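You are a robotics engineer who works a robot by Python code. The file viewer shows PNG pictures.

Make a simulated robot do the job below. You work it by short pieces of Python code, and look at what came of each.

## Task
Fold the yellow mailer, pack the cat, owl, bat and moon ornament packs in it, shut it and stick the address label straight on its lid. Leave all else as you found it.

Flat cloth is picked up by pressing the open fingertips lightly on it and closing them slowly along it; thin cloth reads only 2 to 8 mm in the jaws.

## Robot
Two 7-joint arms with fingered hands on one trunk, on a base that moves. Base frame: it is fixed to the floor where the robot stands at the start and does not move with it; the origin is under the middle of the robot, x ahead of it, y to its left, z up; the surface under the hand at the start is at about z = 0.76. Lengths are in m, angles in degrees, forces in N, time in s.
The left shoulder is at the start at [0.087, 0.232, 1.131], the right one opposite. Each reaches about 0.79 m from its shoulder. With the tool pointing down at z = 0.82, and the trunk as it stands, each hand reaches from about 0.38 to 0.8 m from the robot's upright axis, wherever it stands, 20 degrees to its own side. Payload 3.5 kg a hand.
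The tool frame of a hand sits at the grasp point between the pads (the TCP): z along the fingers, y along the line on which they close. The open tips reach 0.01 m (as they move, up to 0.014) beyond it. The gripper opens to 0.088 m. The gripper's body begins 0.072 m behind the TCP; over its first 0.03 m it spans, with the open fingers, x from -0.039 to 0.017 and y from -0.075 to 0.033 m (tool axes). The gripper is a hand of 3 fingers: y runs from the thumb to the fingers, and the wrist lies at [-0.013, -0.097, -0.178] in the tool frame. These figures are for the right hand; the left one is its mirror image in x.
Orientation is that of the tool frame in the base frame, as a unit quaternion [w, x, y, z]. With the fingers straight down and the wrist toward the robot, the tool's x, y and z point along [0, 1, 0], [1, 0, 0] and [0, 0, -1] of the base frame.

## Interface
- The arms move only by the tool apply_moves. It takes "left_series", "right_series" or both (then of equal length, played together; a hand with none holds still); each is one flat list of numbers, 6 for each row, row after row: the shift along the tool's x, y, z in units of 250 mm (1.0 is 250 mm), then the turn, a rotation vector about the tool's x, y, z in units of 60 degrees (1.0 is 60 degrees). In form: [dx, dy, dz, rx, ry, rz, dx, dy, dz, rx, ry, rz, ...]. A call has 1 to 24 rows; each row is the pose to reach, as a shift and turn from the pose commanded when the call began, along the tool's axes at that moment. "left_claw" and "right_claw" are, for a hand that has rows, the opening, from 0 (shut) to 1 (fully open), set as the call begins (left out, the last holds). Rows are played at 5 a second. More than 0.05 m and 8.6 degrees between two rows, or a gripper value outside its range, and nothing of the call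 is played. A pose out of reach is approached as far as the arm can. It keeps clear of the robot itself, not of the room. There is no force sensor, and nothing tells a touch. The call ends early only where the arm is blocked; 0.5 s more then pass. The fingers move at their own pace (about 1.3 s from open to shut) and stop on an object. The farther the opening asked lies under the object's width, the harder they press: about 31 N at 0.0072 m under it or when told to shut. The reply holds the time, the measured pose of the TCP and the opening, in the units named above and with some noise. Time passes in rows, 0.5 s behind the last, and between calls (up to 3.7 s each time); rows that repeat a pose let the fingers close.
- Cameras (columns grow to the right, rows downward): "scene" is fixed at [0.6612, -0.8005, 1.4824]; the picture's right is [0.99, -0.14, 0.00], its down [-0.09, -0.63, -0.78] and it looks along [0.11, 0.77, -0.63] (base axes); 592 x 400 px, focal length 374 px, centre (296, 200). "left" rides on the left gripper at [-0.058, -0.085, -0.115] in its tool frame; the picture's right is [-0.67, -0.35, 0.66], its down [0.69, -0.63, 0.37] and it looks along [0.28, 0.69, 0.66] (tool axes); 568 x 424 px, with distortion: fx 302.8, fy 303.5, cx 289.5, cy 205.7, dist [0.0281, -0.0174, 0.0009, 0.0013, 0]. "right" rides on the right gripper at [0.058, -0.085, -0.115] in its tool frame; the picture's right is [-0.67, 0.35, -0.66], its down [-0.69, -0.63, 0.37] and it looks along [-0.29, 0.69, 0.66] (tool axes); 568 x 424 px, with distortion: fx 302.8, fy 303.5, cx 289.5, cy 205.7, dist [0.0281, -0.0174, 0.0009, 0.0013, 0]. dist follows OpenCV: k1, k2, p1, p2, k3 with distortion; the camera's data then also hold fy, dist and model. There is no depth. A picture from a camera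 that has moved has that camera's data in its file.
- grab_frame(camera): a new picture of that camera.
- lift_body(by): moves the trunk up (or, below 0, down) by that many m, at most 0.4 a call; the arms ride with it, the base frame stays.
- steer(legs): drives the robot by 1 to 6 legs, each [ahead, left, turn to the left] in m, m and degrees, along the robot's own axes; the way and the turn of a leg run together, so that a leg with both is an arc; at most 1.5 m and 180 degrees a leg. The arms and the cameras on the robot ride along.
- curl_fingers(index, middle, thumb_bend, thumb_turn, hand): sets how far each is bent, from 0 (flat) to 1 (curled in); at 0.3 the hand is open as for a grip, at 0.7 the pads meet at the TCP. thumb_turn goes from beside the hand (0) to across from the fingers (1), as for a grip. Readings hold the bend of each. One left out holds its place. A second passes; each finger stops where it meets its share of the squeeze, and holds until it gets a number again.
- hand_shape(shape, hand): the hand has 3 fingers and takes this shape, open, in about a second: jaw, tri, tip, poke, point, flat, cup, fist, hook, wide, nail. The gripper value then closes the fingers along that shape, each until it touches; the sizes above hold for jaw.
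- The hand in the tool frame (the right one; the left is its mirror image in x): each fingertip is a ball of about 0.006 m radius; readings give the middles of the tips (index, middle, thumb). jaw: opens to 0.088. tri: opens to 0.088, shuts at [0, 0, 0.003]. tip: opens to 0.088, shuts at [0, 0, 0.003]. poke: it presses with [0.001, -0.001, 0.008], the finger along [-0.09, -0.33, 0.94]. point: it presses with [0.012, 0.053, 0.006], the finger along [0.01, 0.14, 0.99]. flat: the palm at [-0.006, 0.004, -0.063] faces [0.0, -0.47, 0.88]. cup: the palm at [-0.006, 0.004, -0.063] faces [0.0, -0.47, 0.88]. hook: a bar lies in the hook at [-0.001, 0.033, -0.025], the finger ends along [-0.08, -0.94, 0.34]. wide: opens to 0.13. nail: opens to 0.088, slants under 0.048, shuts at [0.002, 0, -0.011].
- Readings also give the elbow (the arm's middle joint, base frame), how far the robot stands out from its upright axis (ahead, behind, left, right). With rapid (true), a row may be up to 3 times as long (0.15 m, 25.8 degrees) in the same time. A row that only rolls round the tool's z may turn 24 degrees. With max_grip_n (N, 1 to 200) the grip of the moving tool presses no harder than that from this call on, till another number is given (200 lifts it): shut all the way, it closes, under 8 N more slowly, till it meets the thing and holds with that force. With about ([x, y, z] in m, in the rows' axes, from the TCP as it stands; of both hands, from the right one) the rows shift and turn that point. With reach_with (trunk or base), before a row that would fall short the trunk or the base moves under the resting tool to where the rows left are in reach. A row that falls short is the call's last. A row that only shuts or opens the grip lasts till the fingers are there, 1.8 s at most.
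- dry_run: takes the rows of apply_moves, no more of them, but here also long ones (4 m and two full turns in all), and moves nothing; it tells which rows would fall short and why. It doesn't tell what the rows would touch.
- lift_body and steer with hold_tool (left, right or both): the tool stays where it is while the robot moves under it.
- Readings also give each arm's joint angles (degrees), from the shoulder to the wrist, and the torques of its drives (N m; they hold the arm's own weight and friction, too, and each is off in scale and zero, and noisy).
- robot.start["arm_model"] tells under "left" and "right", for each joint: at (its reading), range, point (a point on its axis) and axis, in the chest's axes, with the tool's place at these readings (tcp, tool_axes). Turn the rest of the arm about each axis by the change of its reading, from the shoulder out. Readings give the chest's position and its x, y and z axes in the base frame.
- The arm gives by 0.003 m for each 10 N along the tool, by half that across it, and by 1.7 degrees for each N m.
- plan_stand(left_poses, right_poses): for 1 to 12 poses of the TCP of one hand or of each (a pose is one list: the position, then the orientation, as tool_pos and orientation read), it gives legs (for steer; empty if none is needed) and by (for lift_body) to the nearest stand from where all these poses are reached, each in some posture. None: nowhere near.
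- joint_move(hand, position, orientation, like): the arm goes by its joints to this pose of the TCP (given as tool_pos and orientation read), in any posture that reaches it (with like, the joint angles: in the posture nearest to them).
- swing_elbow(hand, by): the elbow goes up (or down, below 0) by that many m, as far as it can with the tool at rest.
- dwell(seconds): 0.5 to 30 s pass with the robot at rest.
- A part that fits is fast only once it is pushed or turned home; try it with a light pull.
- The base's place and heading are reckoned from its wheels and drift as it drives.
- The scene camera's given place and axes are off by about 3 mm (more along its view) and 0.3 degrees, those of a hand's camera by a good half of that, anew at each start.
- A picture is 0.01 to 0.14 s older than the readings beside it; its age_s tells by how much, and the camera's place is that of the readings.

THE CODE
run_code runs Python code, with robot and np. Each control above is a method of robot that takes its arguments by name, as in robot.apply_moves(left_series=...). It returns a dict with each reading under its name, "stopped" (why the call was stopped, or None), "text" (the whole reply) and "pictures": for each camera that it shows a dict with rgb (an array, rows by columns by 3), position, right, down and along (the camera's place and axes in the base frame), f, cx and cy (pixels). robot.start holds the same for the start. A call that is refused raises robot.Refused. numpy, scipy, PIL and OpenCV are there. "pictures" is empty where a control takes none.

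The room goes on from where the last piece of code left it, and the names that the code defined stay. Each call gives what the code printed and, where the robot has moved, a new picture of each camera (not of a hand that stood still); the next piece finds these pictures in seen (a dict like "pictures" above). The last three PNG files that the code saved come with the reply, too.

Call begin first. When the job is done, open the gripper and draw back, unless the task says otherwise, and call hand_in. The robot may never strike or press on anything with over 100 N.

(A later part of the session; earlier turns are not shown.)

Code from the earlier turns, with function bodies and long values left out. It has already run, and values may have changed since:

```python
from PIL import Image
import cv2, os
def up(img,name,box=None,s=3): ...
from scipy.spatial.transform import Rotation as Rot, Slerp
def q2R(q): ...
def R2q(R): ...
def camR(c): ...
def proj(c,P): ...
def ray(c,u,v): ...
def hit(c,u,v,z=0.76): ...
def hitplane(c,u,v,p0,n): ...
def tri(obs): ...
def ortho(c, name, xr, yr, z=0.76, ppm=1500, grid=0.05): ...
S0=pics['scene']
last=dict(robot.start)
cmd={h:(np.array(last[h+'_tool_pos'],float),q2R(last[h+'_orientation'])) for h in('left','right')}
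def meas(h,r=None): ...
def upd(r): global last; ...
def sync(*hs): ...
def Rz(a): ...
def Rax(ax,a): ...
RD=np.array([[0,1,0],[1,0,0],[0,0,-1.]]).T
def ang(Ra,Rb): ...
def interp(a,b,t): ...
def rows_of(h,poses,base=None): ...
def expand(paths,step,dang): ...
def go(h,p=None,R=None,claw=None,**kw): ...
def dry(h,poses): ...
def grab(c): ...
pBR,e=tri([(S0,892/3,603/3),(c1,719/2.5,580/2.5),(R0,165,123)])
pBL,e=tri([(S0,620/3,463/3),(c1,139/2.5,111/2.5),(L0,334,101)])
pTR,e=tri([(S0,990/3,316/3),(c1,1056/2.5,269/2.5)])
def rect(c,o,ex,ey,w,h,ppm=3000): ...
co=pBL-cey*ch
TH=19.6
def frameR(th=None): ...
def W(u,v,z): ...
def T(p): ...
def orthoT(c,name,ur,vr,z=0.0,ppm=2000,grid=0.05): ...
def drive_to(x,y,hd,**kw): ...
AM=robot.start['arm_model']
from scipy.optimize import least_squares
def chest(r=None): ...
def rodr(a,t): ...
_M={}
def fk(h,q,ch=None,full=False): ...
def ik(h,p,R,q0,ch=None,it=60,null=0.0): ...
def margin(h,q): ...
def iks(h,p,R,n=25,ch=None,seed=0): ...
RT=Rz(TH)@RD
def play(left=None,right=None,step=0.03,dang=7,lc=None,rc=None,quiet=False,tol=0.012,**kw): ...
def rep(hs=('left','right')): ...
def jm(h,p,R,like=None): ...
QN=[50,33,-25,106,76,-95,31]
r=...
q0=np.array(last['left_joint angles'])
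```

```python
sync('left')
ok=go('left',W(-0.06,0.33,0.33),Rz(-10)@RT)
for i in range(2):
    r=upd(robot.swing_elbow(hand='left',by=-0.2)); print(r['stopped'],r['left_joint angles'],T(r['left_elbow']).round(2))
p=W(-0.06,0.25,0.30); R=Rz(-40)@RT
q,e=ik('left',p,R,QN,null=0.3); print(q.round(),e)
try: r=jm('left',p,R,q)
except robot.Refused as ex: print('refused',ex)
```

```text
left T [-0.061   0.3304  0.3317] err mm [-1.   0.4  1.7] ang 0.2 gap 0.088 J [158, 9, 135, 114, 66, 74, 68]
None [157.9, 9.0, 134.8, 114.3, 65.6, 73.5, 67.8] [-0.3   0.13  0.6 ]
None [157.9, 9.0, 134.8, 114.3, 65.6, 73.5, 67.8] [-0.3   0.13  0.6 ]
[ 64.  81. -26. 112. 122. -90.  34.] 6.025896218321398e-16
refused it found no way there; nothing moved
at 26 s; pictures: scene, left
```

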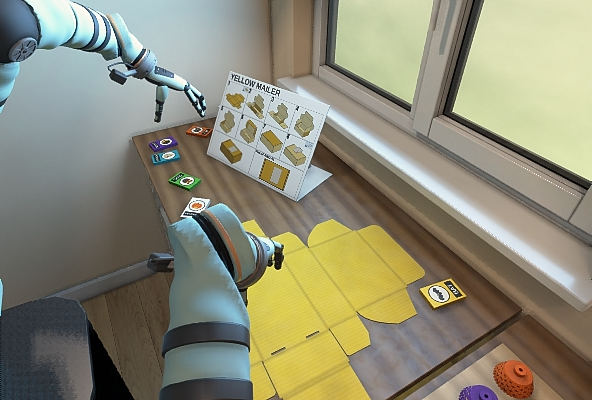

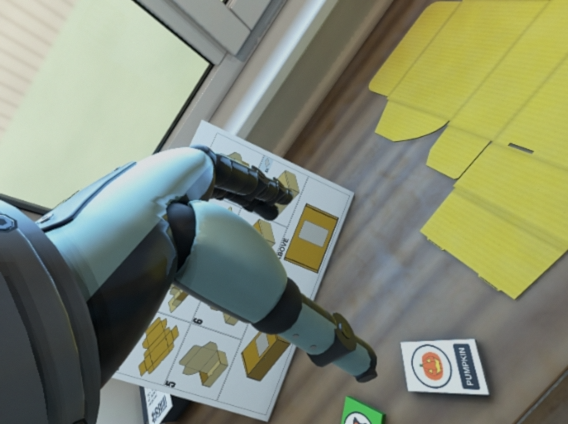

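```python
wp=[last['left_joint angles'],[145,25,105,105,70,50,62],[125,45,70,100,78,20,56],[105,60,35,100,88,-15,50],[85,70,0,104,102,-50,44],[64,81,-26,112,122,-90,34]]
for a,b in zip(wp[:-1],wp[1:]):
  for t in (0.5,1):
    q=np.array(a)+(np.array(b)-np.array(a))*t; p,R,pts,_=fk('left',q,full=True)
    print(q.round(),'tcp',T(p).round(2),'wr',T(pts[5]).round(2),'el',T(pts[3]).round(2),'z',(frameR().T@R[:,2]).round(2))
print(T(np.array(last['chest position'])))
```

```text
[151.  17. 120. 110.  68.  62.  65.] tcp [-0.1   0.49  0.36] wr [-0.2   0.44  0.53] el [-0.27  0.17  0.6 ] z [-0.03  0.3  -0.95]
[145.  25. 105. 105.  70.  50.  62.] tcp [-0.2   0.63  0.41] wr [-0.25  0.51  0.56] el [-0.25  0.22  0.59] z [-0.24  0.55 -0.8 ]
[135.  35.  88. 102.  74.  35.  59.] tcp [-0.38  0.72  0.48] wr [-0.33  0.55  0.58] el [-0.24  0.28  0.56] z [-0.66  0.6  -0.45]
[125  45  70 100  78  20  56] tcp [-0.53  0.71  0.61] wr [-0.4   0.56  0.62] el [-0.23  0.34  0.53] z [-0.94  0.33  0.04]
[115.  52.  52. 100.  83.   2.  53.] tcp [-0.58  0.58  0.78] wr [-0.42  0.51  0.67] el [-0.24  0.38  0.5 ] z [-0.84 -0.17  0.51]
[105  60  35 100  88 -15  50] tcp [-0.49  0.41  0.88] wr [-0.39  0.46  0.71] el [-0.25  0.41  0.47] z [-0.34 -0.66  0.67]
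[ 95.  65.  18. 102.  95. -32.  47.] tcp [-0.3   0.26  0.87] wr [-0.32  0.39  0.71] el [-0.26  0.44  0.44] z [ 0.22 -0.91  0.36]
[ 85  70   0 104 102 -50  44] tcp [-0.11  0.18  0.72] wr [-0.22  0.34  0.67] el [-0.27  0.46  0.41] z [ 0.52 -0.82 -0.24]
[ 74.  76. -13. 108. 112. -70.  39.] tcp [-0.04  0.19  0.5 ] wr [-0.16  0.32  0.58] el [-0.3   0.48  0.38] z [ 0.4  -0.46 -0.79]
[ 64  81 -26 112 122 -90  34] tcp [-0.06  0.25  0.3 ] wr [-0.13  0.32  0.48] el [-0.33  0.5   0.37] z [-0.01  0.   -1.  ]
[-0.52269249 -0.004664    0.3508    ]
at 26 s; pictures: none, as the robot has not moved
```

```python
for q in wp[1:]:
    p,R=fk('left',q)
    try: r=jm('left',p,R,q)
    except robot.Refused as ex: print('refused',ex); break
    if r['stopped']: break
```

```text
left T [-0.1979  0.6307  0.405 ] err mm [-0.3  1.  -1.1] ang 0.3 gap 0.0881 J [145, 25, 104, 106, 70, 52, 61]
  left T [-0.5308  0.7079  0.6119] err mm [ 0.1 -0.5  0.7] ang 0.4 gap 0.0881 J [134, 42, 74, 101, 68, 10, 64]
  left T [-0.4865  0.4127  0.8815] err mm [ 0.5 -0.5 -0.7] ang 0.2 gap 0.0881 J [132, 34, 54, 102, 84, -58, 46]
  left T [-0.1144  0.1804  0.7151] err mm [-0.6 -0.8 -1.7] ang 0.2 gap 0.0881 J [84, 71, 0, 105, 102, -49, 44]
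  left T [-0.0627  0.252   0.3033] err mm [-0.9 -0.3  0.8] ang 0.4 gap 0.0881 J [65, 82, -26, 113, 123, -90, 34]
at 35 s; pictures: scene, left
```

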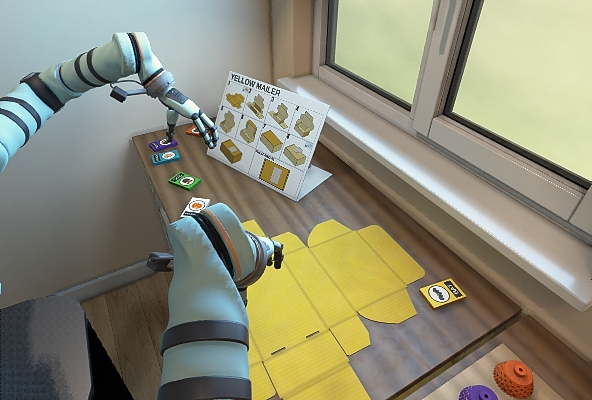

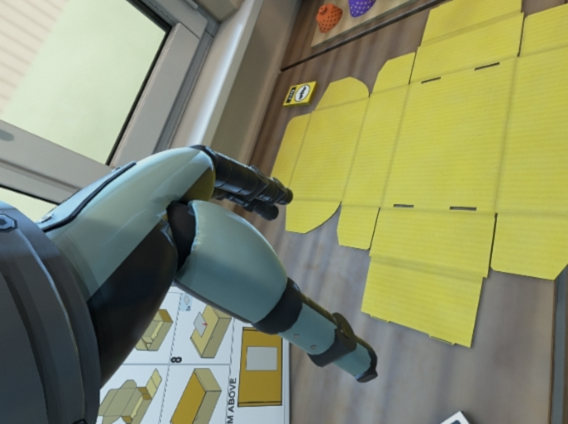

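```python
def ori(yaw,pitch=0,roll=0):
    # yaw about vertical (0 = fingers side away from robot), pitch raises the tool z toward the finger side, roll about the forward axis
    return Rz(TH+yaw)@Rax([1,0,0],roll)@Rax([0,1,0],-pitch)@RD
ok=play(left=[(W(-0.0,0.24,0.30),ori(-65,20))],right=[(W(0.06,-0.0,0.27),ori(0))])
def shape(h,s):
    r=upd(robot.hand_shape(shape=s,hand=h)); print(h,s,r[h+'_bend'],r[h+'_fingertips'],r[h+'_finger_gap']); return r
def curl(h,**k):
    r=upd(robot.curl_fingers(hand=h,**k)); print(h,r[h+'_bend'],r[h+'_fingertips'],r[h+'_finger_gap']); return r
def toolview(c,h,ppm=3000,x=0.0):
    p,R=meas(h); 
    im=rect(c,p+R@np.array([x,0.12,-0.2]),-R[:,1],R[:,2],0.27,0.25,ppm).copy()
    for y in np.arange(-0.14,0.121,0.02):
        k=int((0.12-y)*ppm); cv2.line(im,(k,0),(k,im.shape[0]),(255,0,0) if abs(y)<1e-6 else (200,120,120),1); cv2.putText(im,'%d'%round(y*1000),(k+2,12),0,0.4,(255,255,0),1)
    for z in np.arange(-0.2,0.051,0.02):
        k=int((z+0.2)*ppm); cv2.line(im,(0,k),(im.shape[1],k),(255,0,0) if abs(z)<1e-6 else (200,120,120),1); cv2.putText(im,'%d'%round(z*1000),(2,k-2),0,0.4,(255,255,0),1)
    return im
c=grab('left'); Image.fromarray(toolview(c,'right')).save('a.png')
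```

```text
left T [0.0029 0.2408 0.2993] err mm [ 2.9  0.8 -0.7] ang 0.2 gap 0.0881 J [57, 65, -14, 92, 134, -86, -9]
  right T [0.061  0.0026 0.2698] err mm [ 1.   2.6 -0.2] ang 0.1 gap 0.0879 J [102, 33, -66, 81, 92, -103, 101]
at 38 s; pictures: scene, right, left, a.png
```

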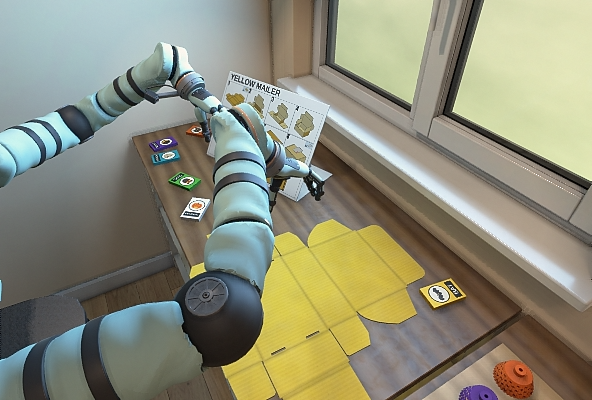

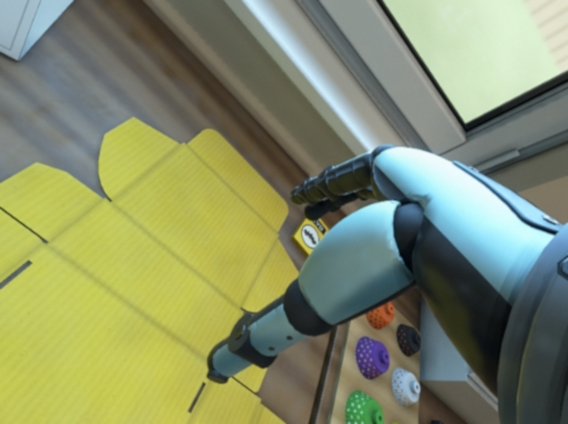

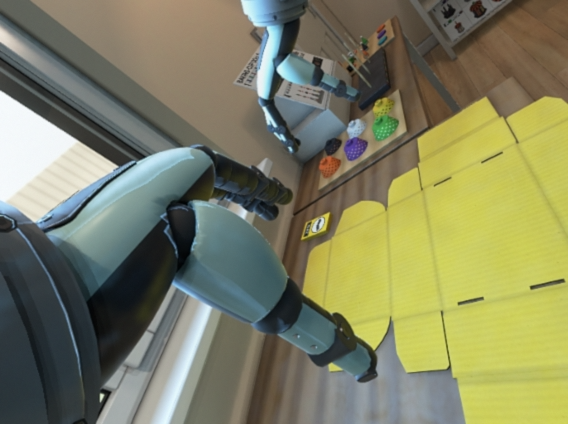

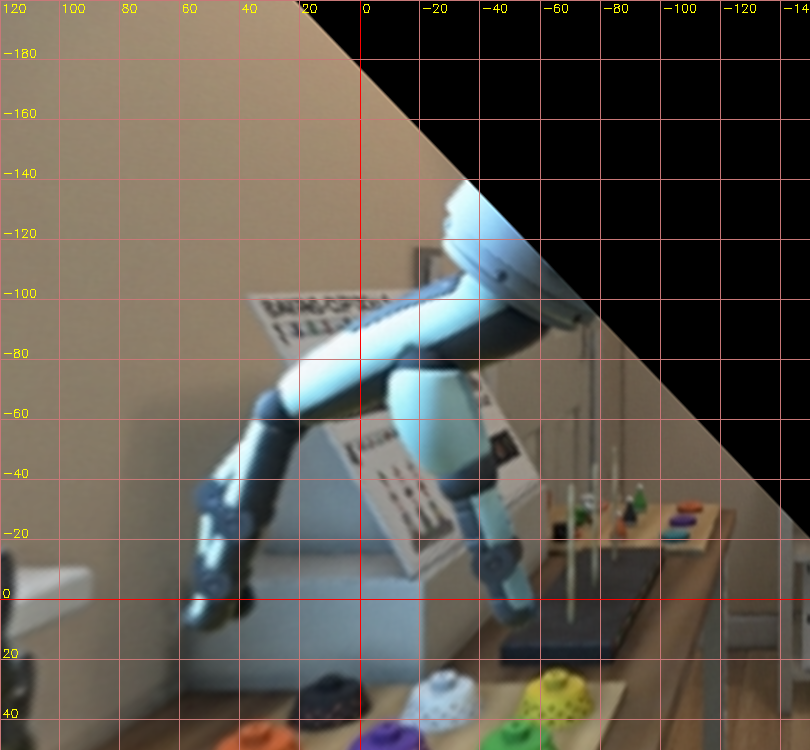

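```python
ims=[]; SH={}
def snap(name):
    c=grab('left'); im=toolview(c,'right',ppm=2400)[150:,:520].copy(); cv2.putText(im,name,(30,30),0,0.8,(255,255,255),2); ims.append(im)
    SH[name]=dict(bend=last['right_bend'],tips=last['right_fingertips'],gap=last['right_finger_gap']); print(name,SH[name])
def claw(h,v,**kw):
    return play(**{h:[cmd[h]],h[0]+'c':v},quiet=True,**kw)
claw('right',0); snap('jaw0')
claw('right',0.4); snap('jaw.4')
shape('right','nail'); claw('right',0.4); snap('nail.4'); claw('right',0.0); snap('nail0')
shape('right','point'); snap('point')
shape('right','poke'); snap('poke')
shape('right','flat'); snap('flat')
shape('right','wide'); snap('wide')
shape('right','hook'); snap('hook')
shape('right','jaw')
Image.fromarray(np.vstack([np.hstack(ims[0:3]),np.hstack(ims[3:6]),np.hstack(ims[6:9])])).save('a.png')
```

```text
jaw0 {'bend': [0.72, 0.72, 0.76, 1.0], 'tips': [[0.0044, -0.0017, 0.0015], [-0.01, 0.0001, 0.0018], [-0.0027, 0.0022, 0.0]], 'gap': 0.0}
jaw.4 {'bend': [0.54, 0.54, 0.55, 1.0], 'tips': [[0.0046, 0.0234, 0.0036], [-0.0086, 0.024, 0.0035], [0.0002, -0.025, 0.0027]], 'gap': 0.0353}
right nail [0.31, 0.91, 0.33, 0.98] [[-0.0008, 0.0475, 0.0021], [-0.0081, -0.0032, -0.0369], [0.0, -0.0485, 0.0023]] 0.0825
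nail.4 {'bend': [0.63, 0.93, 0.4, 1.0], 'tips': [[0.0001, 0.0232, -0.0102], [-0.0077, -0.0031, -0.0402], [0.001, -0.0251, -0.0111]], 'gap': 0.0369}
nail0 {'bend': [0.76, 0.93, 0.54, 1.0], 'tips': [[0.003, 0.0032, -0.0098], [-0.0077, -0.0031, -0.0402], [0.0019, -0.0074, -0.0115]], 'gap': 0.0002}
right point [0.26, 0.96, 1.0, 0.58] [[0.0102, 0.0548, -0.0003], [-0.0078, -0.0058, -0.0425], [0.0162, 0.0277, -0.0228]] 0.0002
point {'bend': [0.26, 0.96, 1.0, 0.58], 'tips': [[0.0102, 0.0548, -0.0003], [-0.0078, -0.0058, -0.0425], [0.0162, 0.0277, -0.0228]], 'gap': 0.0002}
right poke [0.7, 0.9, 1.0, 0.89] [[0.0017, 0.0017, 0.0029], [-0.0077, -0.003, -0.0343], [0.0124, 0.0035, -0.0311]] 0.0002
poke {'bend': [0.7, 0.9, 1.0, 0.89], 'tips': [[0.0017, 0.0017, 0.0029], [-0.0077, -0.003, -0.0343], [0.0124, 0.0035, -0.0311]], 'gap': 0.0002}
right flat [0.02, 0.04, 0.35, 0.23] [[0.0075, 0.078, -0.0169], [-0.0089, 0.0846, -0.0119], [0.0373, 0.0448, -0.038]] 0.0002
flat {'bend': [0.02, 0.04, 0.35, 0.23], 'tips': [[0.0075, 0.078, -0.0169], [-0.0089, 0.0846, -0.0119], [0.0373, 0.0448, -0.038]], 'gap': 0.0002}
right wide [0.13, 0.14, 0.04, 0.78] [[0.0054, 0.0709, -0.012], [-0.0089, 0.0719, -0.0109], [0.0095, -0.062, -0.0057]] 0.1074
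wide {'bend': [0.13, 0.14, 0.04, 0.78], 'tips': [[0.0054, 0.0709, -0.012], [-0.0089, 0.0719, -0.0109], [0.0095, -0.062, -0.0057]], 'gap': 0.1074}
right hook [0.57, 0.49, 0.72, 0.15] [[0.0075, 0.0292, -0.0135], [-0.0088, 0.0343, -0.0069], [0.0402, 0.0415, -0.0361]] 0.04
hook {'bend': [0.57, 0.49, 0.72, 0.15], 'tips': [[0.0075, 0.0292, -0.0135], [-0.0088, 0.0343, -0.0069], [0.0402, 0.0415, -0.0361]], 'gap': 0.04}
right jaw [0.32, 0.33, 0.33, 0.89] [[0.005, 0.0488, 0.0017], [-0.0086, 0.0472, 0.0018], [0.0061, -0.0445, 0.0029]] 0.0788
at 56 s; pictures: scene, right, a.png
```

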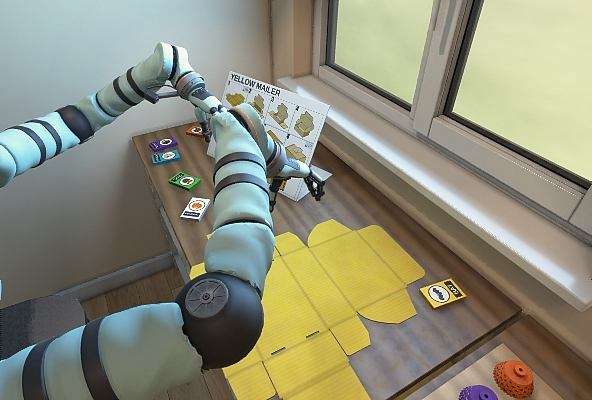

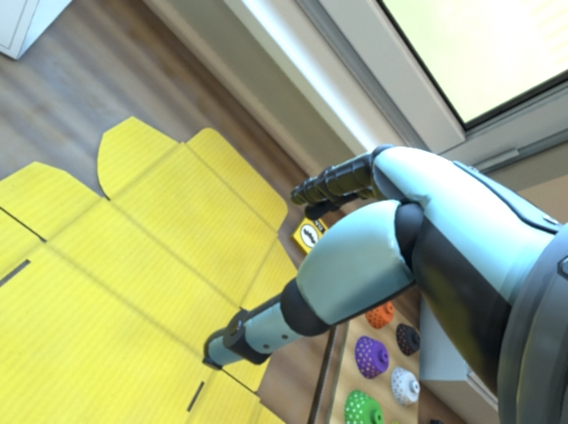

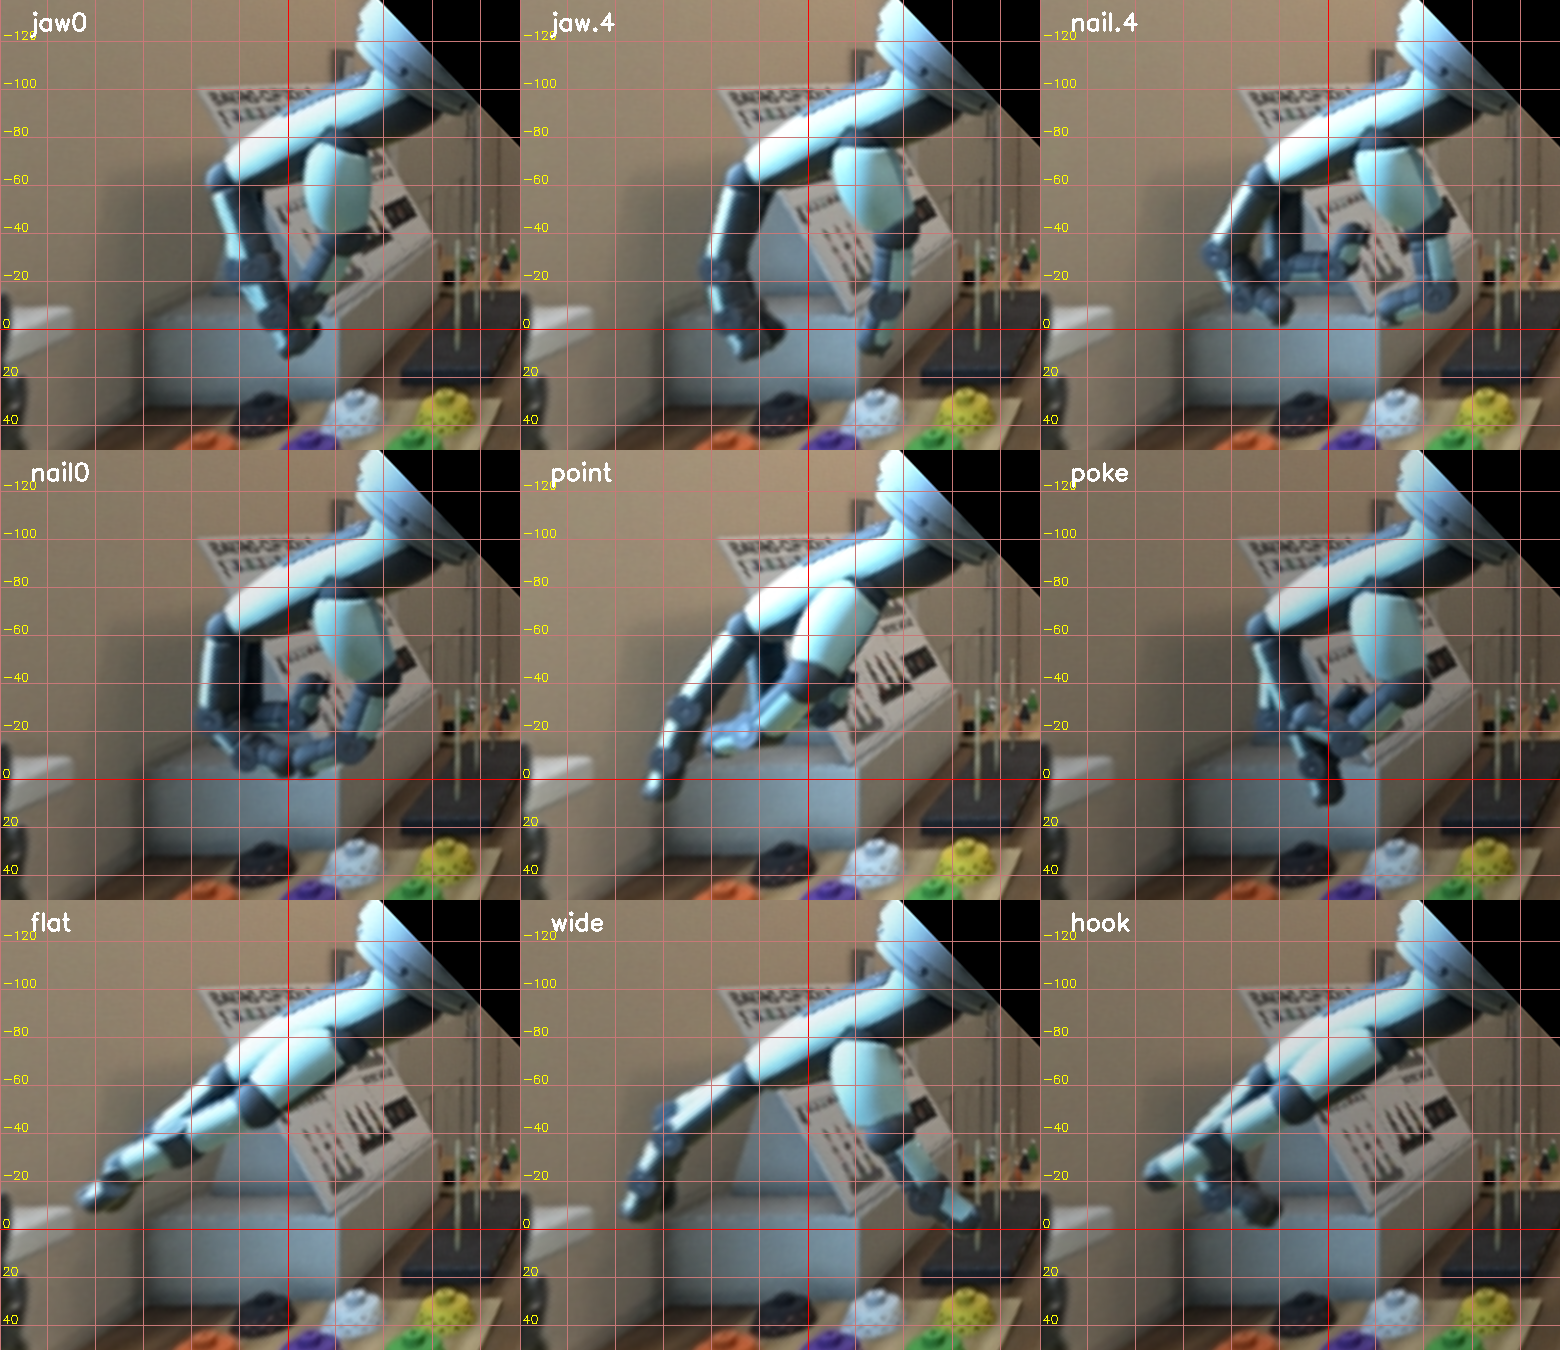

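```python
CAL=[]
def shot(h):
    r=robot.grab_frame(camera=h); c=dict(r['pictures'][h]); c['hand']=h
    if h!='scene' and (h+'_tool_pos') in r: c['tool']=meas(h,r)
    return c
play(left=[(W(-0.06,0.25,0.30),ori(-40))],right=[(W(-0.05,-0.2,0.28),ori(45))],quiet=True)
CAL+=[shot('left'),shot('right')]
play(left=[(W(0.06,0.20,0.20),ori(-30,-15))],right=[(W(0.06,-0.2,0.20),ori(30,-15))],quiet=True)
CAL+=[shot('left'),shot('right')]
play(left=[(W(0.10,0.17,0.24),ori(-70,-10))],right=[(W(0.10,-0.17,0.24),ori(70,-10))],quiet=True)
CAL+=[shot('left'),shot('right')]
play(left=[(W(-0.1,0.25,0.2),ori(-35,10))],right=[(W(-0.1,-0.25,0.2),ori(35,10))],quiet=True)
CAL+=[shot('left'),shot('right')]
print(CAL[0].keys(), robot.grab_frame(camera='scene').keys())
ims=[orthoT(c,None,(-0.2,0.42),(-0.32,0.32),z=0.002,ppm=800) for c in CAL]
Image.fromarray(np.vstack([np.hstack(ims[0::2]),np.hstack(ims[1::2])])).save('a.png')
```

```text
dict_keys(['position', 'right', 'down', 'along', 'f', 'cx', 'cy', 'fy', 'dist', 'model', 'age_s', 'rgb', 'hand']) dict_keys(['stopped', 'text', 'taken', 'pictures'])
at 67 s; pictures: scene, right, left
```

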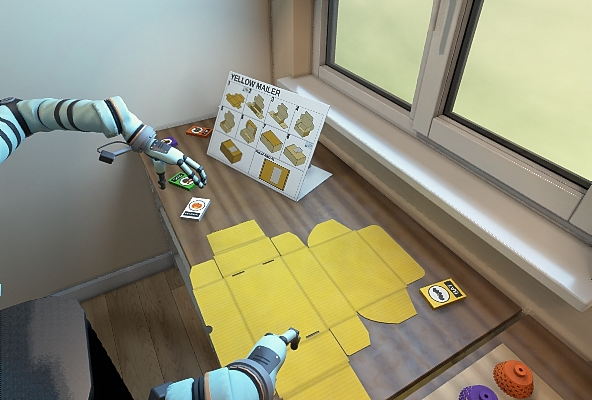

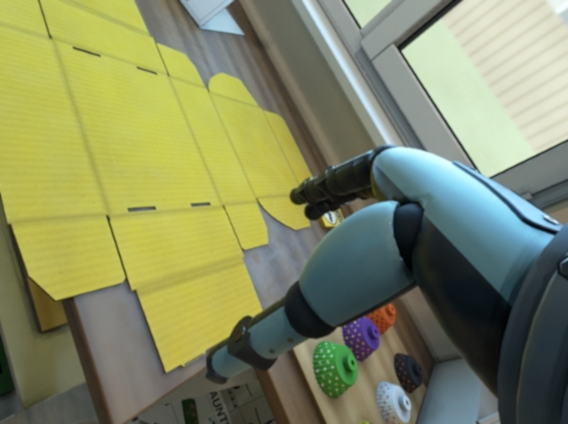

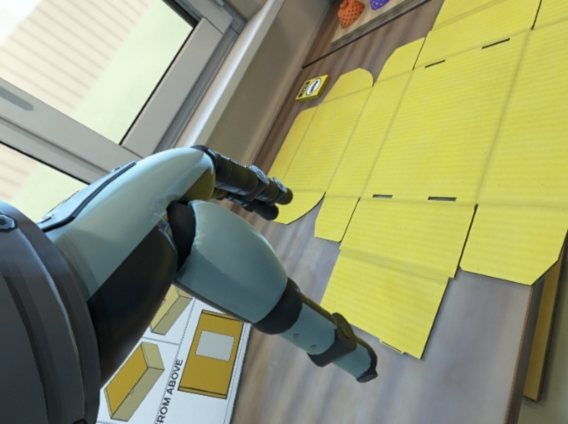

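```python
Image.fromarray(np.vstack([np.hstack(ims[0::2]),np.hstack(ims[1::2])])).save('m1.png')
orthoT(CAL[3],'m2.png',(-0.2,0.42),(-0.32,0.32),z=0.002,ppm=2200)
print(os.listdir('.'))
```

```text
['now.json', '.link', 'm2.png', '.new', 'a.png', '.mark', 'c.png', '.shown', 'm1.png', 'printed.txt', 'pics', 'b.png']
at 67 s; pictures: m2.png
```

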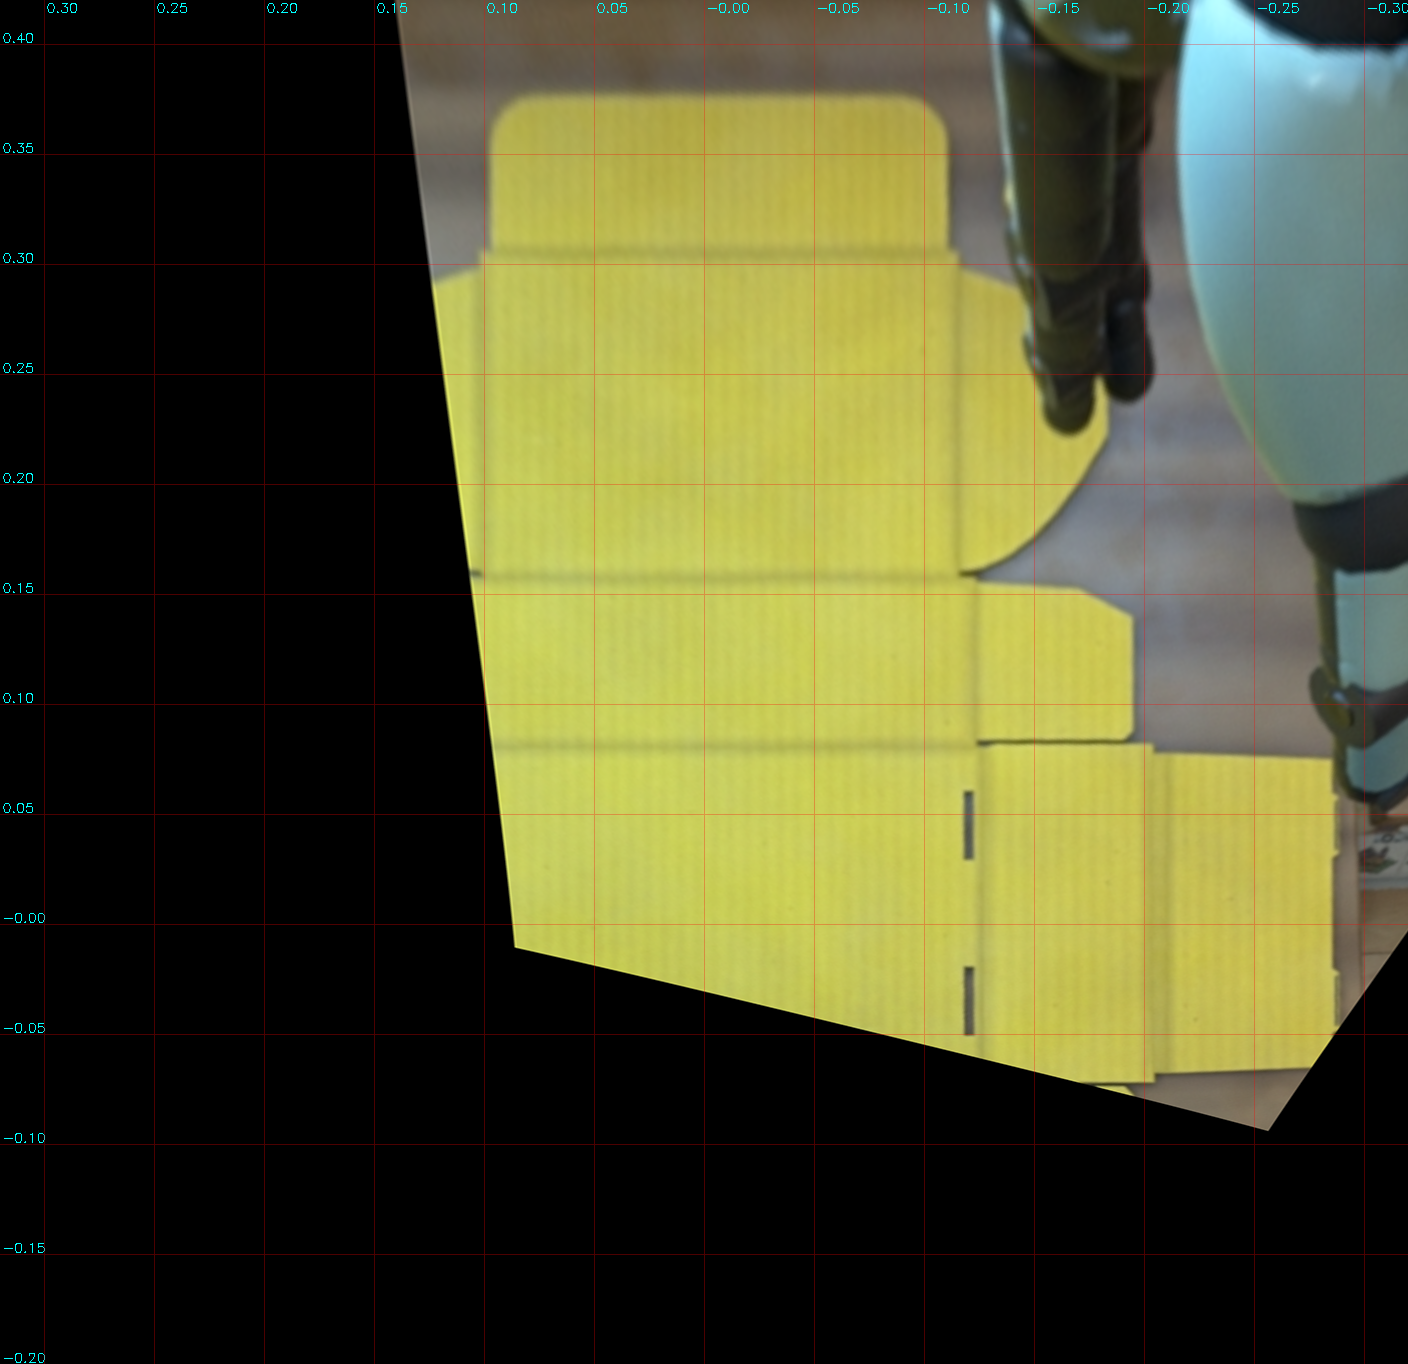

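```python
# panels in flat blank coordinates (u away from robot, v left); hinge = (point, axis); positive angle folds up
PAN={}
def addp(n,par,poly,hp=None,ax=None): PAN[n]=dict(par=par,poly=np.array([[a,b,0.] for a,b in poly]),hp=None if hp is None else np.array([hp[0],hp[1],0.]),ax=None if ax is None else np.array([ax[0],ax[1],0.]))
addp('base',None,[(-.076,-.1194),(-.076,.1194),(.076,.1194),(.076,-.1194)])
addp('F','base',[(-.076,-.1166),(-.076,.1166),(-.1535,.1166),(-.1535,-.1166)],(-.076,0),(0,1))
addp('B','base',[(.076,-.1166),(.076,.1166),(.1527,.1166),(.1527,-.1166)],(.076,0),(0,-1))
addp('lid','B',[(.1527,-.1085),(.1527,.1085),(.300,.1085),(.300,-.1085)],(.1527,0),(0,-1))
addp('tuck','lid',[(.3,-.104),(.3,.104),(.352,.104),(.366,.098),(.3718,.084),(.3718,-.084),(.366,-.098),(.352,-.104)],(.3,0),(0,-1))
for nm,s in(('L',1),('R',-1)):
    for w,t in(('F',-1),('B',1)):
        addp('e'+w+nm,w,[(t*a,s*b) for a,b in[(.0786,.1166),(.0786,.184),(.083,.188),(.1345,.188),(.1473,.163),(.151,.1166)]],(0,s*.1166),(s,0))
    addp('S'+nm,'base',[(-.0768,s*.1194),(-.0768,s*.1975),(.0768,s*.1975),(.0768,s*.1194)],(0,s*.1194),(s,0))
    addp('p'+nm,'S'+nm,[(-.073,s*.1975),(-.073,s*.2048),(.073,s*.2048),(.073,s*.1975)],(0,s*.1975),(s,0))
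    addp('i'+nm,'p'+nm,[(-.073,s*.2048),(-.0698,s*.279),(.0698,s*.279),(.073,s*.2048)],(0,s*.2048),(s,0))
    addp('d'+nm,'lid',[(a,s*b) for a,b in[(.155,.1085),(.159,.124),(.170,.143),(.190,.162),(.218,.178),(.269,.178),(.293,.1085)]],(0,s*.1085),(s,0))
def state0(): 
    d={k:0. for k in PAN if k!='base'}; d.update(u=0.,v=0.,yaw=0.,z=0.001,pitch=0.,roll=0.); return d
def frames(st):
    R=frameR()@Rz(st['yaw'])@Rax([0,1,0],st['pitch'])@Rax([1,0,0],st['roll']); out={'base':(R,W(st['u'],st['v'],st['z']))}
    for k,pn in PAN.items():
        if k=='base': continue
        Rp,tp=out[pn['par']]; Ri=rodr(pn['ax'],np.radians(st[k])); out[k]=(Rp@Ri,tp+Rp@(pn['hp']-Ri@pn['hp']))
    return out
def PP(st,k,a,b,n=0.):
    R,t=frames(st)[k]; return R@np.array([a,b,n])+t
def overlay(c,st,s=2.5,box=None,only=None,pts=None):
    im=cv2.resize(np.asarray(c['rgb']).astype(np.uint8),None,fx=s,fy=s,interpolation=cv2.INTER_CUBIC); fr=frames(st)
    for k,pn in PAN.items():
        if only is not None and k not in only: continue
        R,t=fr[k]; P=pn['poly']@R.T+t; P=np.vstack([P,P[:1]])
        Q=np.vstack([np.linspace(P[i],P[i+1],6) for i in range(len(P)-1)])
        uv=(proj(c,Q)+.5)*s-.5
        col=(255,0,0) if k in('base','F','B','SL','SR','lid') else (0,60,255)
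        for a,b in zip(uv[:-1],uv[1:]):
            if np.abs(a).max()<5000 and np.abs(b).max()<5000: cv2.line(im,tuple((a*16).astype(int)),tuple((b*16).astype(int)),col,1,cv2.LINE_AA,4)
    for p in (pts if pts is not None else []):
        a=(proj(c,p)[0]+.5)*s-.5
        if np.abs(a).max()<5000: cv2.circle(im,tuple(a.astype(int)),4,(255,0,255),1,cv2.LINE_AA)
    if box: im=im[int(box[1]*s):int(box[3]*s),int(box[0]*s):int(box[2]*s)]
    return im
def save(im,name): Image.fromarray(np.ascontiguousarray(im)).save(name)
# outline samples of the flat blank: point and outward normal
OUT=[]
def seg(a,b,n,k):
    for t in np.linspace(0,1,k+2)[1:-1]: OUT.append((np.array(a)+(np.array(b)-np.array(a))*t,np.array(n,float)))
for s in(1,-1):
    seg((.3718,s*.0),(.3718,s*.08),(1,0),5); seg((.31,s*.104),(.35,s*.104),(0,s),4); seg((.222,s*.178),(.265,s*.178),(0,s),4)
    seg((-.1535,s*.02),(-.1535,s*.11),(-1,0),6)
    for t in(1,-1):
        seg((t*.088,s*.188),(t*.13,s*.188),(0,s),4); seg((t*.1507,s*.12),(t*.1476,s*.16),(t,0),4); seg((t*.0728,s*.21),(t*.07,s*.275),(t,0),6)
    seg((-.02,s*.279),(.02,s*.279),(0,s),5)
def yel(c):
    a=np.asarray(c['rgb']).astype(np.float32); return (a[...,0]+a[...,1])/2-a[...,2], a.mean(2)
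from scipy.ndimage import map_coordinates
def find_edges(c,st,rng=0.012):
    Y,G=yel(c); R,t=frames(st)['base']; res=[]
    for p,n in OUT:
        ds=np.linspace(-rng,rng,97); P=np.c_[p+ds[:,None]*n,np.full(97,0.001)]@R.T+t; uv=proj(c,P)
        if uv.min()<2 or uv[:,0].max()>Y.shape[1]-3 or uv[:,1].max()>Y.shape[0]-3: continue
        y=map_coordinates(Y,[uv[:,1],uv[:,0]],order=1); g=map_coordinates(G,[uv[:,1],uv[:,0]],order=1)
        hi=y[:8].mean(); lo=y[-8:].mean()
        if hi<70 or lo>40 or lo<-25 or g[-8:].mean()<45: continue
        k=np.where(y<(hi+lo)/2)[0][0]
        if k<5 or k>92: continue
        f=(y[k-1]-(hi+lo)/2)/(y[k-1]-y[k]); res.append((p,n,uv[k-1]+f*(uv[k]-uv[k-1])))
    return res
st=state0(); st.update(u=0.005,v=-0.007)
S1=shot('scene')
stS=state0(); stS.update(u=-0.001,v=0.0)
E=[find_edges(c,st) for c in CAL]+[find_edges(S0,stS)]
print([len(e) for e in E])
save(overlay(CAL[0],st),'a.png'); save(overlay(S0,stS,3),'b.png')
```

```text
[62, 71, 39, 41, 31, 31, 55, 61, 87]
at 67 s; pictures: a.png, b.png
```

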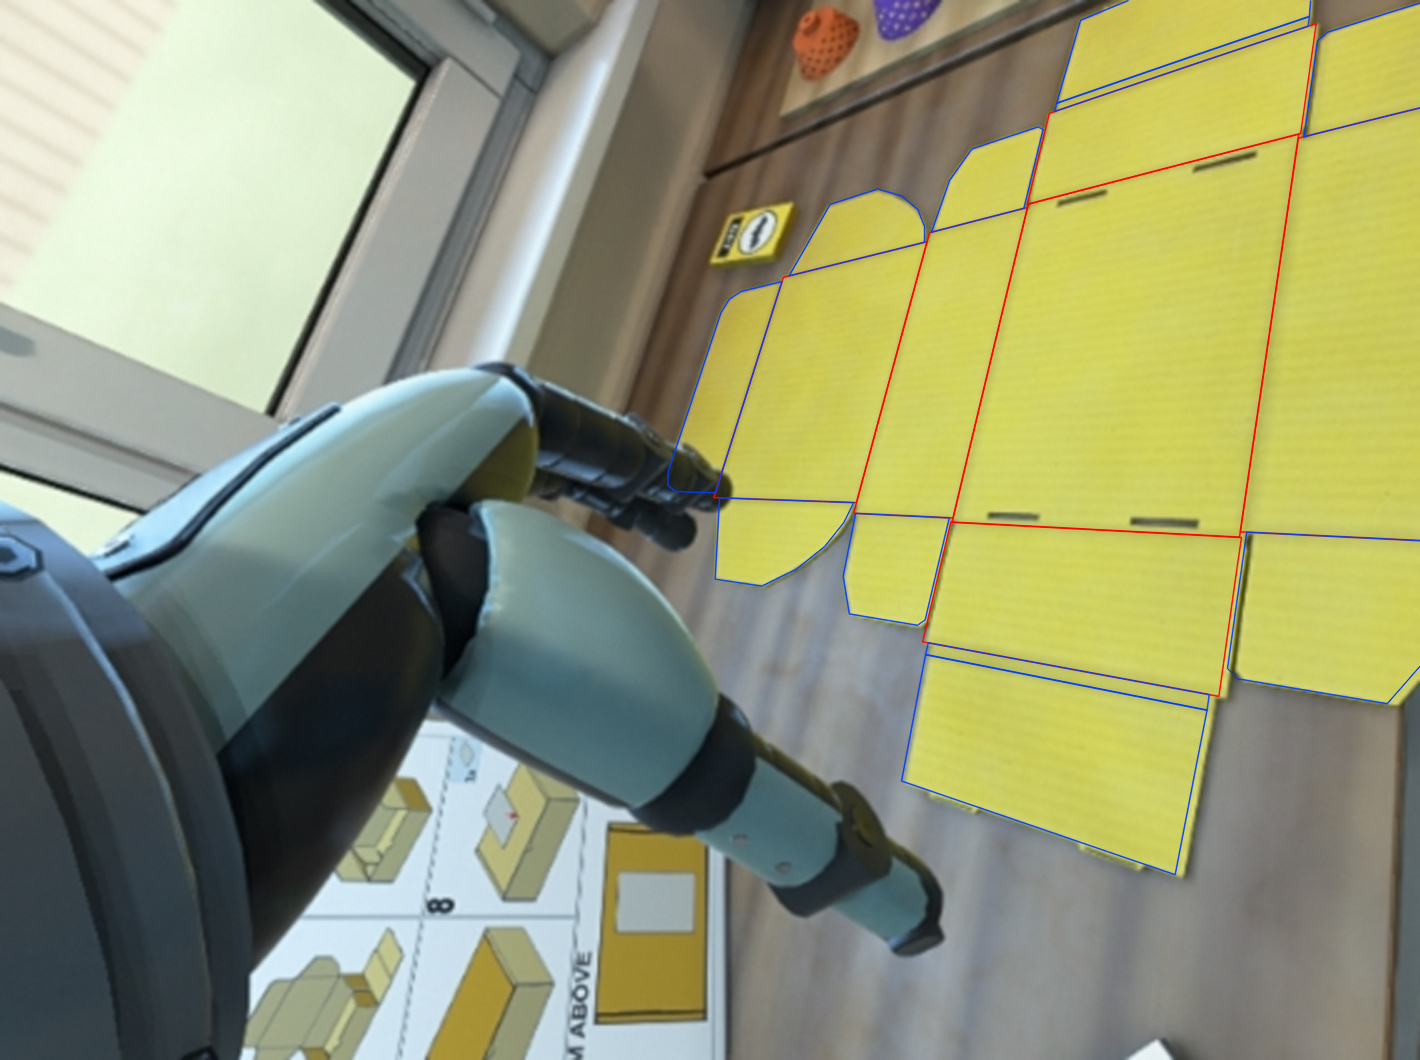

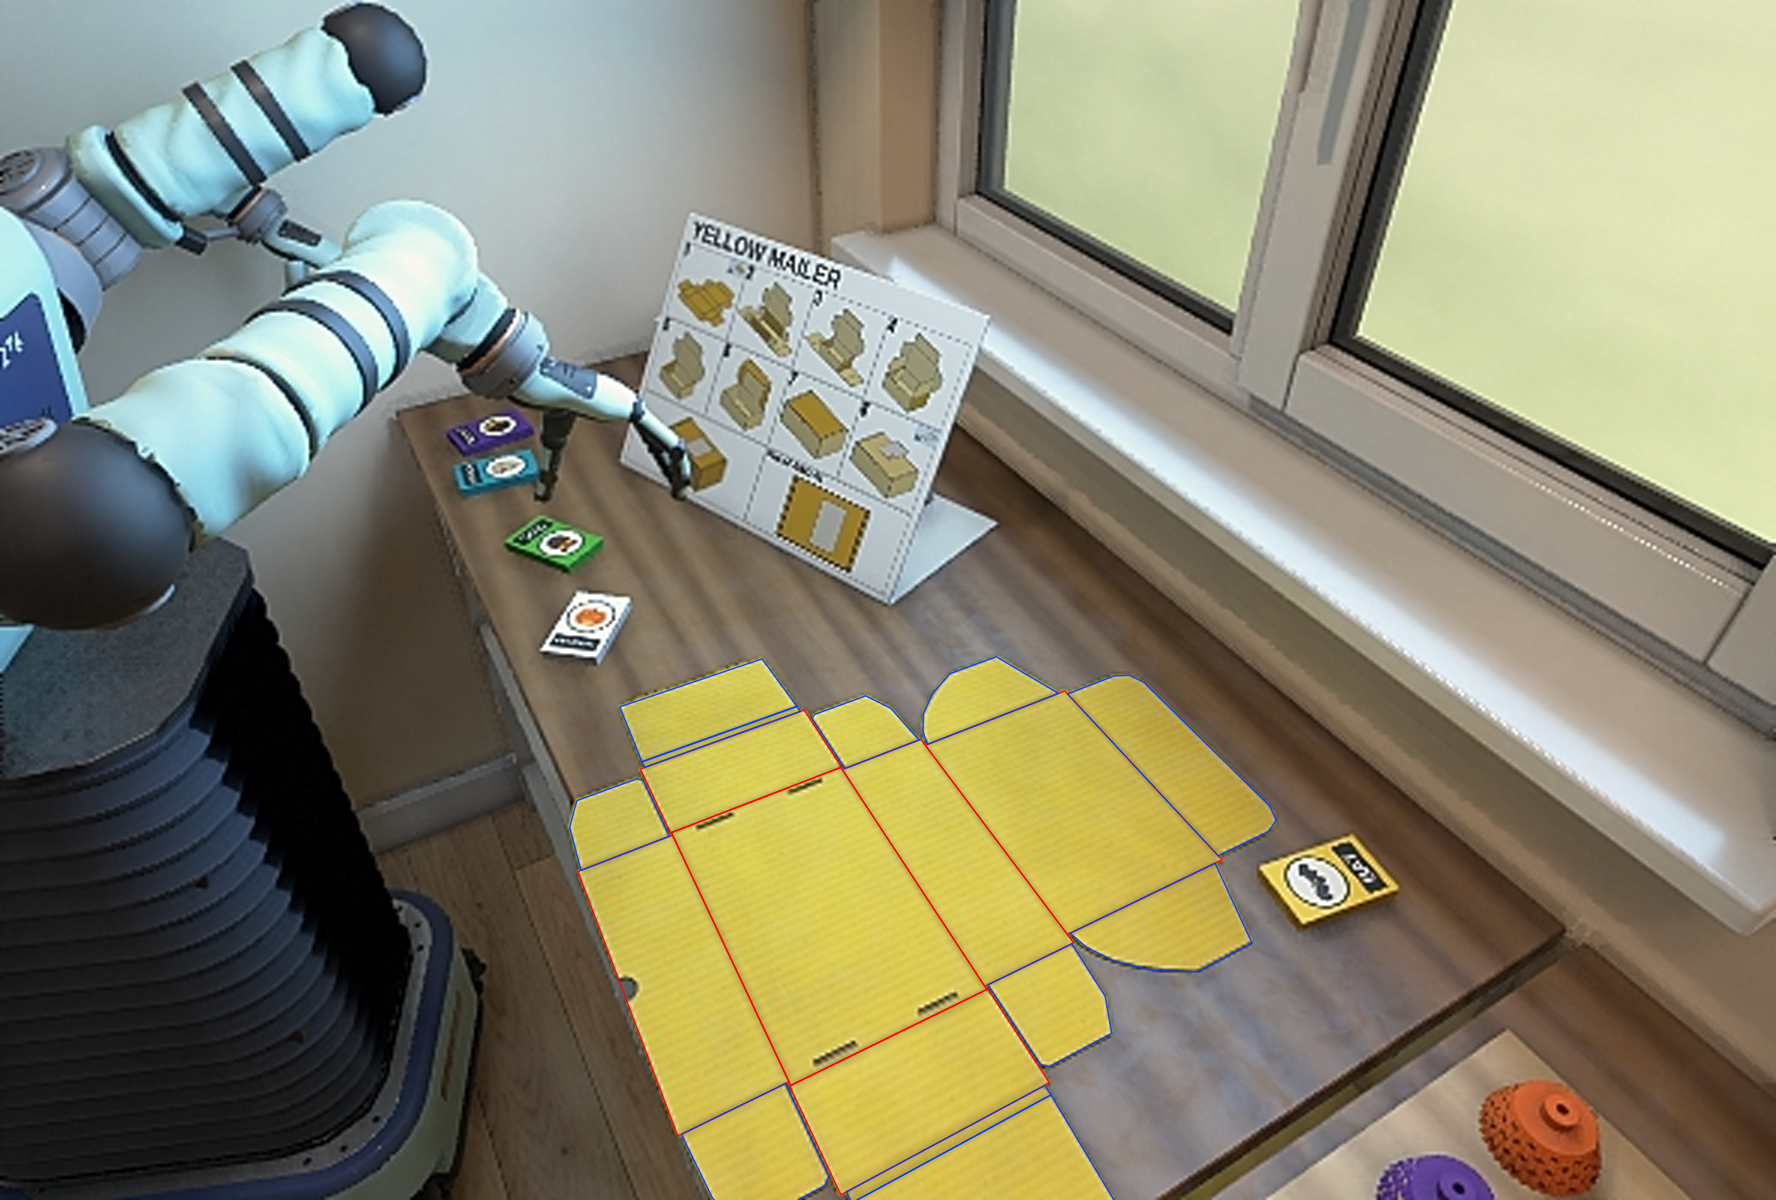

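```python
def corr(c,d):
    c=dict(c); R=camR(c); R2=R@Rot.from_rotvec(d[3:6]).as_matrix()
    c['position']=np.asarray(c['position'])+R@d[:3]; c['right'],c['down'],c['along']=R2[:,0],R2[:,1],R2[:,2]; return c
cams=CAL+[dict(S0,hand='scene')]
def resid(x,info=False):
    s_=state0(); s_.update(u=x[0],v=x[1],yaw=x[2],z=x[3]); R,t=frames(s_)['base']; out=[]; per=[]
    D={'left':x[5:11],'right':x[11:17],'scene':x[17:23]}
    for i,(c,e) in enumerate(zip(cams,E)):
        d=D[c['hand']]+(x[23+6*i:29+6*i] if i<8 else 0)
        c2=corr(c,d); P=np.array([np.r_[p*x[4],0.001] for p,n,_ in e])@R.T+t; N=np.array([np.r_[n[1],-n[0],0] for p,n,_ in e])@R.T
        a=proj(c2,P); b=proj(c2,P+N*0.002); tt=(b-a); tt/=np.linalg.norm(tt,axis=1)[:,None]
        uv=np.array([q for _,_,q in e]); r=(uv-a)[:,0]*tt[:,1]-(uv-a)[:,1]*tt[:,0]; out+=list(r/0.5); per.append(np.sqrt((r**2).mean()))
    if info: return per
    pr=np.array([.002]*3+[.0035]*3)
    out+=list(x[5:11]/pr)+list(x[11:17]/pr)+list(x[17:23]/(pr*4))+list(x[23:]/np.tile([.0005]*3+[.002]*3,8))
    return np.array(out)
x0=np.zeros(23+48); x0[:5]=[0.005,-0.007,0,0.001,1]
sol=least_squares(resid,x0,loss='soft_l1',x_scale=np.r_[.001,.001,.1,.001,.002,np.full(66,.002)])
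x=sol.x; print(np.round(x[:5],4)); print(np.round(x[5:23].reshape(3,6)*1000,1)); print(np.round(resid(x,True),2)); print(np.round(x[23:].reshape(8,6)*1000,1))
```

```text
[ 0.0035 -0.0076  0.1751 -0.0042  1.0081]
[[-1.4  1.3  0.9  0.   3.9 -0.6]
 [-1.8  1.9  0.9 -0.8 -0.2 -3.2]
 [ 7.1  1.4 -8.9 -2.9  0.3 -3.8]]
[0.28 0.42 0.13 0.1  0.22 0.59 0.26 0.31 0.2 ]
[[ 0.   0.1 -0.4 -0.2  0.6  0.3]
 [-0.1 -0.2  0.4 -0.   0.4 -0.3]
 [ 0.1  0.   0.5  0.5  0.4  0.6]
 [ 0.2  0.1 -0.3  0.5  0.8 -0.3]
 [ 0.1 -0.1 -0.2  0.8 -0.  -0.9]
 [-0.7 -0.1 -0.6  0.7 -1.3  0.4]
 [-0.6  0.1  0.3 -1.1 -0.1 -0.3]
 [ 0.2  0.4  0.5 -1.9 -0.1 -0.5]]
at 67 s; pictures: none, as the robot has not moved
```

```python
def dwell(s=0.5): return upd(robot.dwell(seconds=s))
def tipw(h,i=0):
    p,R=meas(h); return p+R@np.array(last[h+'_fingertips'][i])
def force(h,tau0):
    p,R,pts,axs=fk(h,last[h+'_joint angles'],full=True); J=np.cross(axs,tipw(h)-pts)
    sg=1.0; d=np.array(last[h+'_joint torques'])-np.array(tau0)
    return frameR().T@np.linalg.lstsq(J,-d,rcond=None)[0]
shape('left','poke'); dwell(0.5); print(last['left_fingertips'])
go('left',W(0.02,0.02,0.10),ori(-70))
go('left',W(0.02,0.02,0.022),step=0.02)
tau0=last['left_joint torques']
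for z in np.arange(0.018,0.0,-0.002):
    go('left',W(0.02,0.02,z),quiet=True)
    e=(meas('left')[0]-cmd['left'][0])[2]; F=force('left',tau0)
    print('%.3f'%z,'tcp',T(meas('left')[0]).round(4),'tip',T(tipw('left')).round(4),last['left_fingertips'][0],F.round(1))
    if F[2]>8: break
```

```text
left poke [0.68, 0.9, 1.0, 0.91] [[-0.001, 0.0041, 0.0036], [0.0079, -0.0033, -0.035], [-0.0109, 0.0029, -0.032]] 0.0
[[-0.0022, 0.0018, 0.003], [0.0085, -0.0027, -0.0395], [-0.0059, -0.0017, -0.0348]]
  left T [0.0162 0.0198 0.1021] err mm [-3.8 -0.2  2.1] ang 0.1 gap 0.0 J [68, 32, -45, 82, 96, -79, 2]
  left T [0.0182 0.0203 0.0229] err mm [-1.8  0.3  0.9] ang 0.2 gap 0.0 J [62, 28, -46, 74, 90, -71, -8]
0.018 tcp [0.0186 0.0203 0.0173] tip [0.0172 0.0179 0.0143] [-0.0022, 0.0018, 0.003] [-0.7  0.7  1. ]
0.016 tcp [0.0206 0.0201 0.016 ] tip [0.0192 0.0177 0.013 ] [-0.0022, 0.0018, 0.003] [-0.3  0.4  1.3]
0.014 tcp [0.0182 0.0208 0.0144] tip [0.0167 0.0183 0.0114] [-0.0022, 0.0018, 0.003] [-0.4  0.7  1.7]
0.012 tcp [0.0202 0.0203 0.012 ] tip [0.0188 0.0178 0.009 ] [-0.0022, 0.0018, 0.003] [-0.2  0.4  1.7]
0.010 tcp [0.0195 0.0206 0.0091] tip [0.0181 0.0182 0.0061] [-0.0022, 0.0018, 0.003] [ 1.1 -0.5  0.6]
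0.008 tcp [0.0196 0.02   0.0078] tip [0.0182 0.0176 0.0048] [-0.0022, 0.0018, 0.003] [ 1.  -0.   0.7]
0.006 tcp [0.0187 0.0181 0.0082] tip [0.0177 0.0178 0.0065] [-0.0011, 0.0, 0.0017] [-0.8 -0.4  4.4]
0.004 tcp [0.0187 0.0177 0.0081] tip [0.0161 0.0181 0.0067] [-0.0023, -0.0012, 0.0014] [ 0.1 -2.4  8. ]
at 78 s; pictures: scene, left
```

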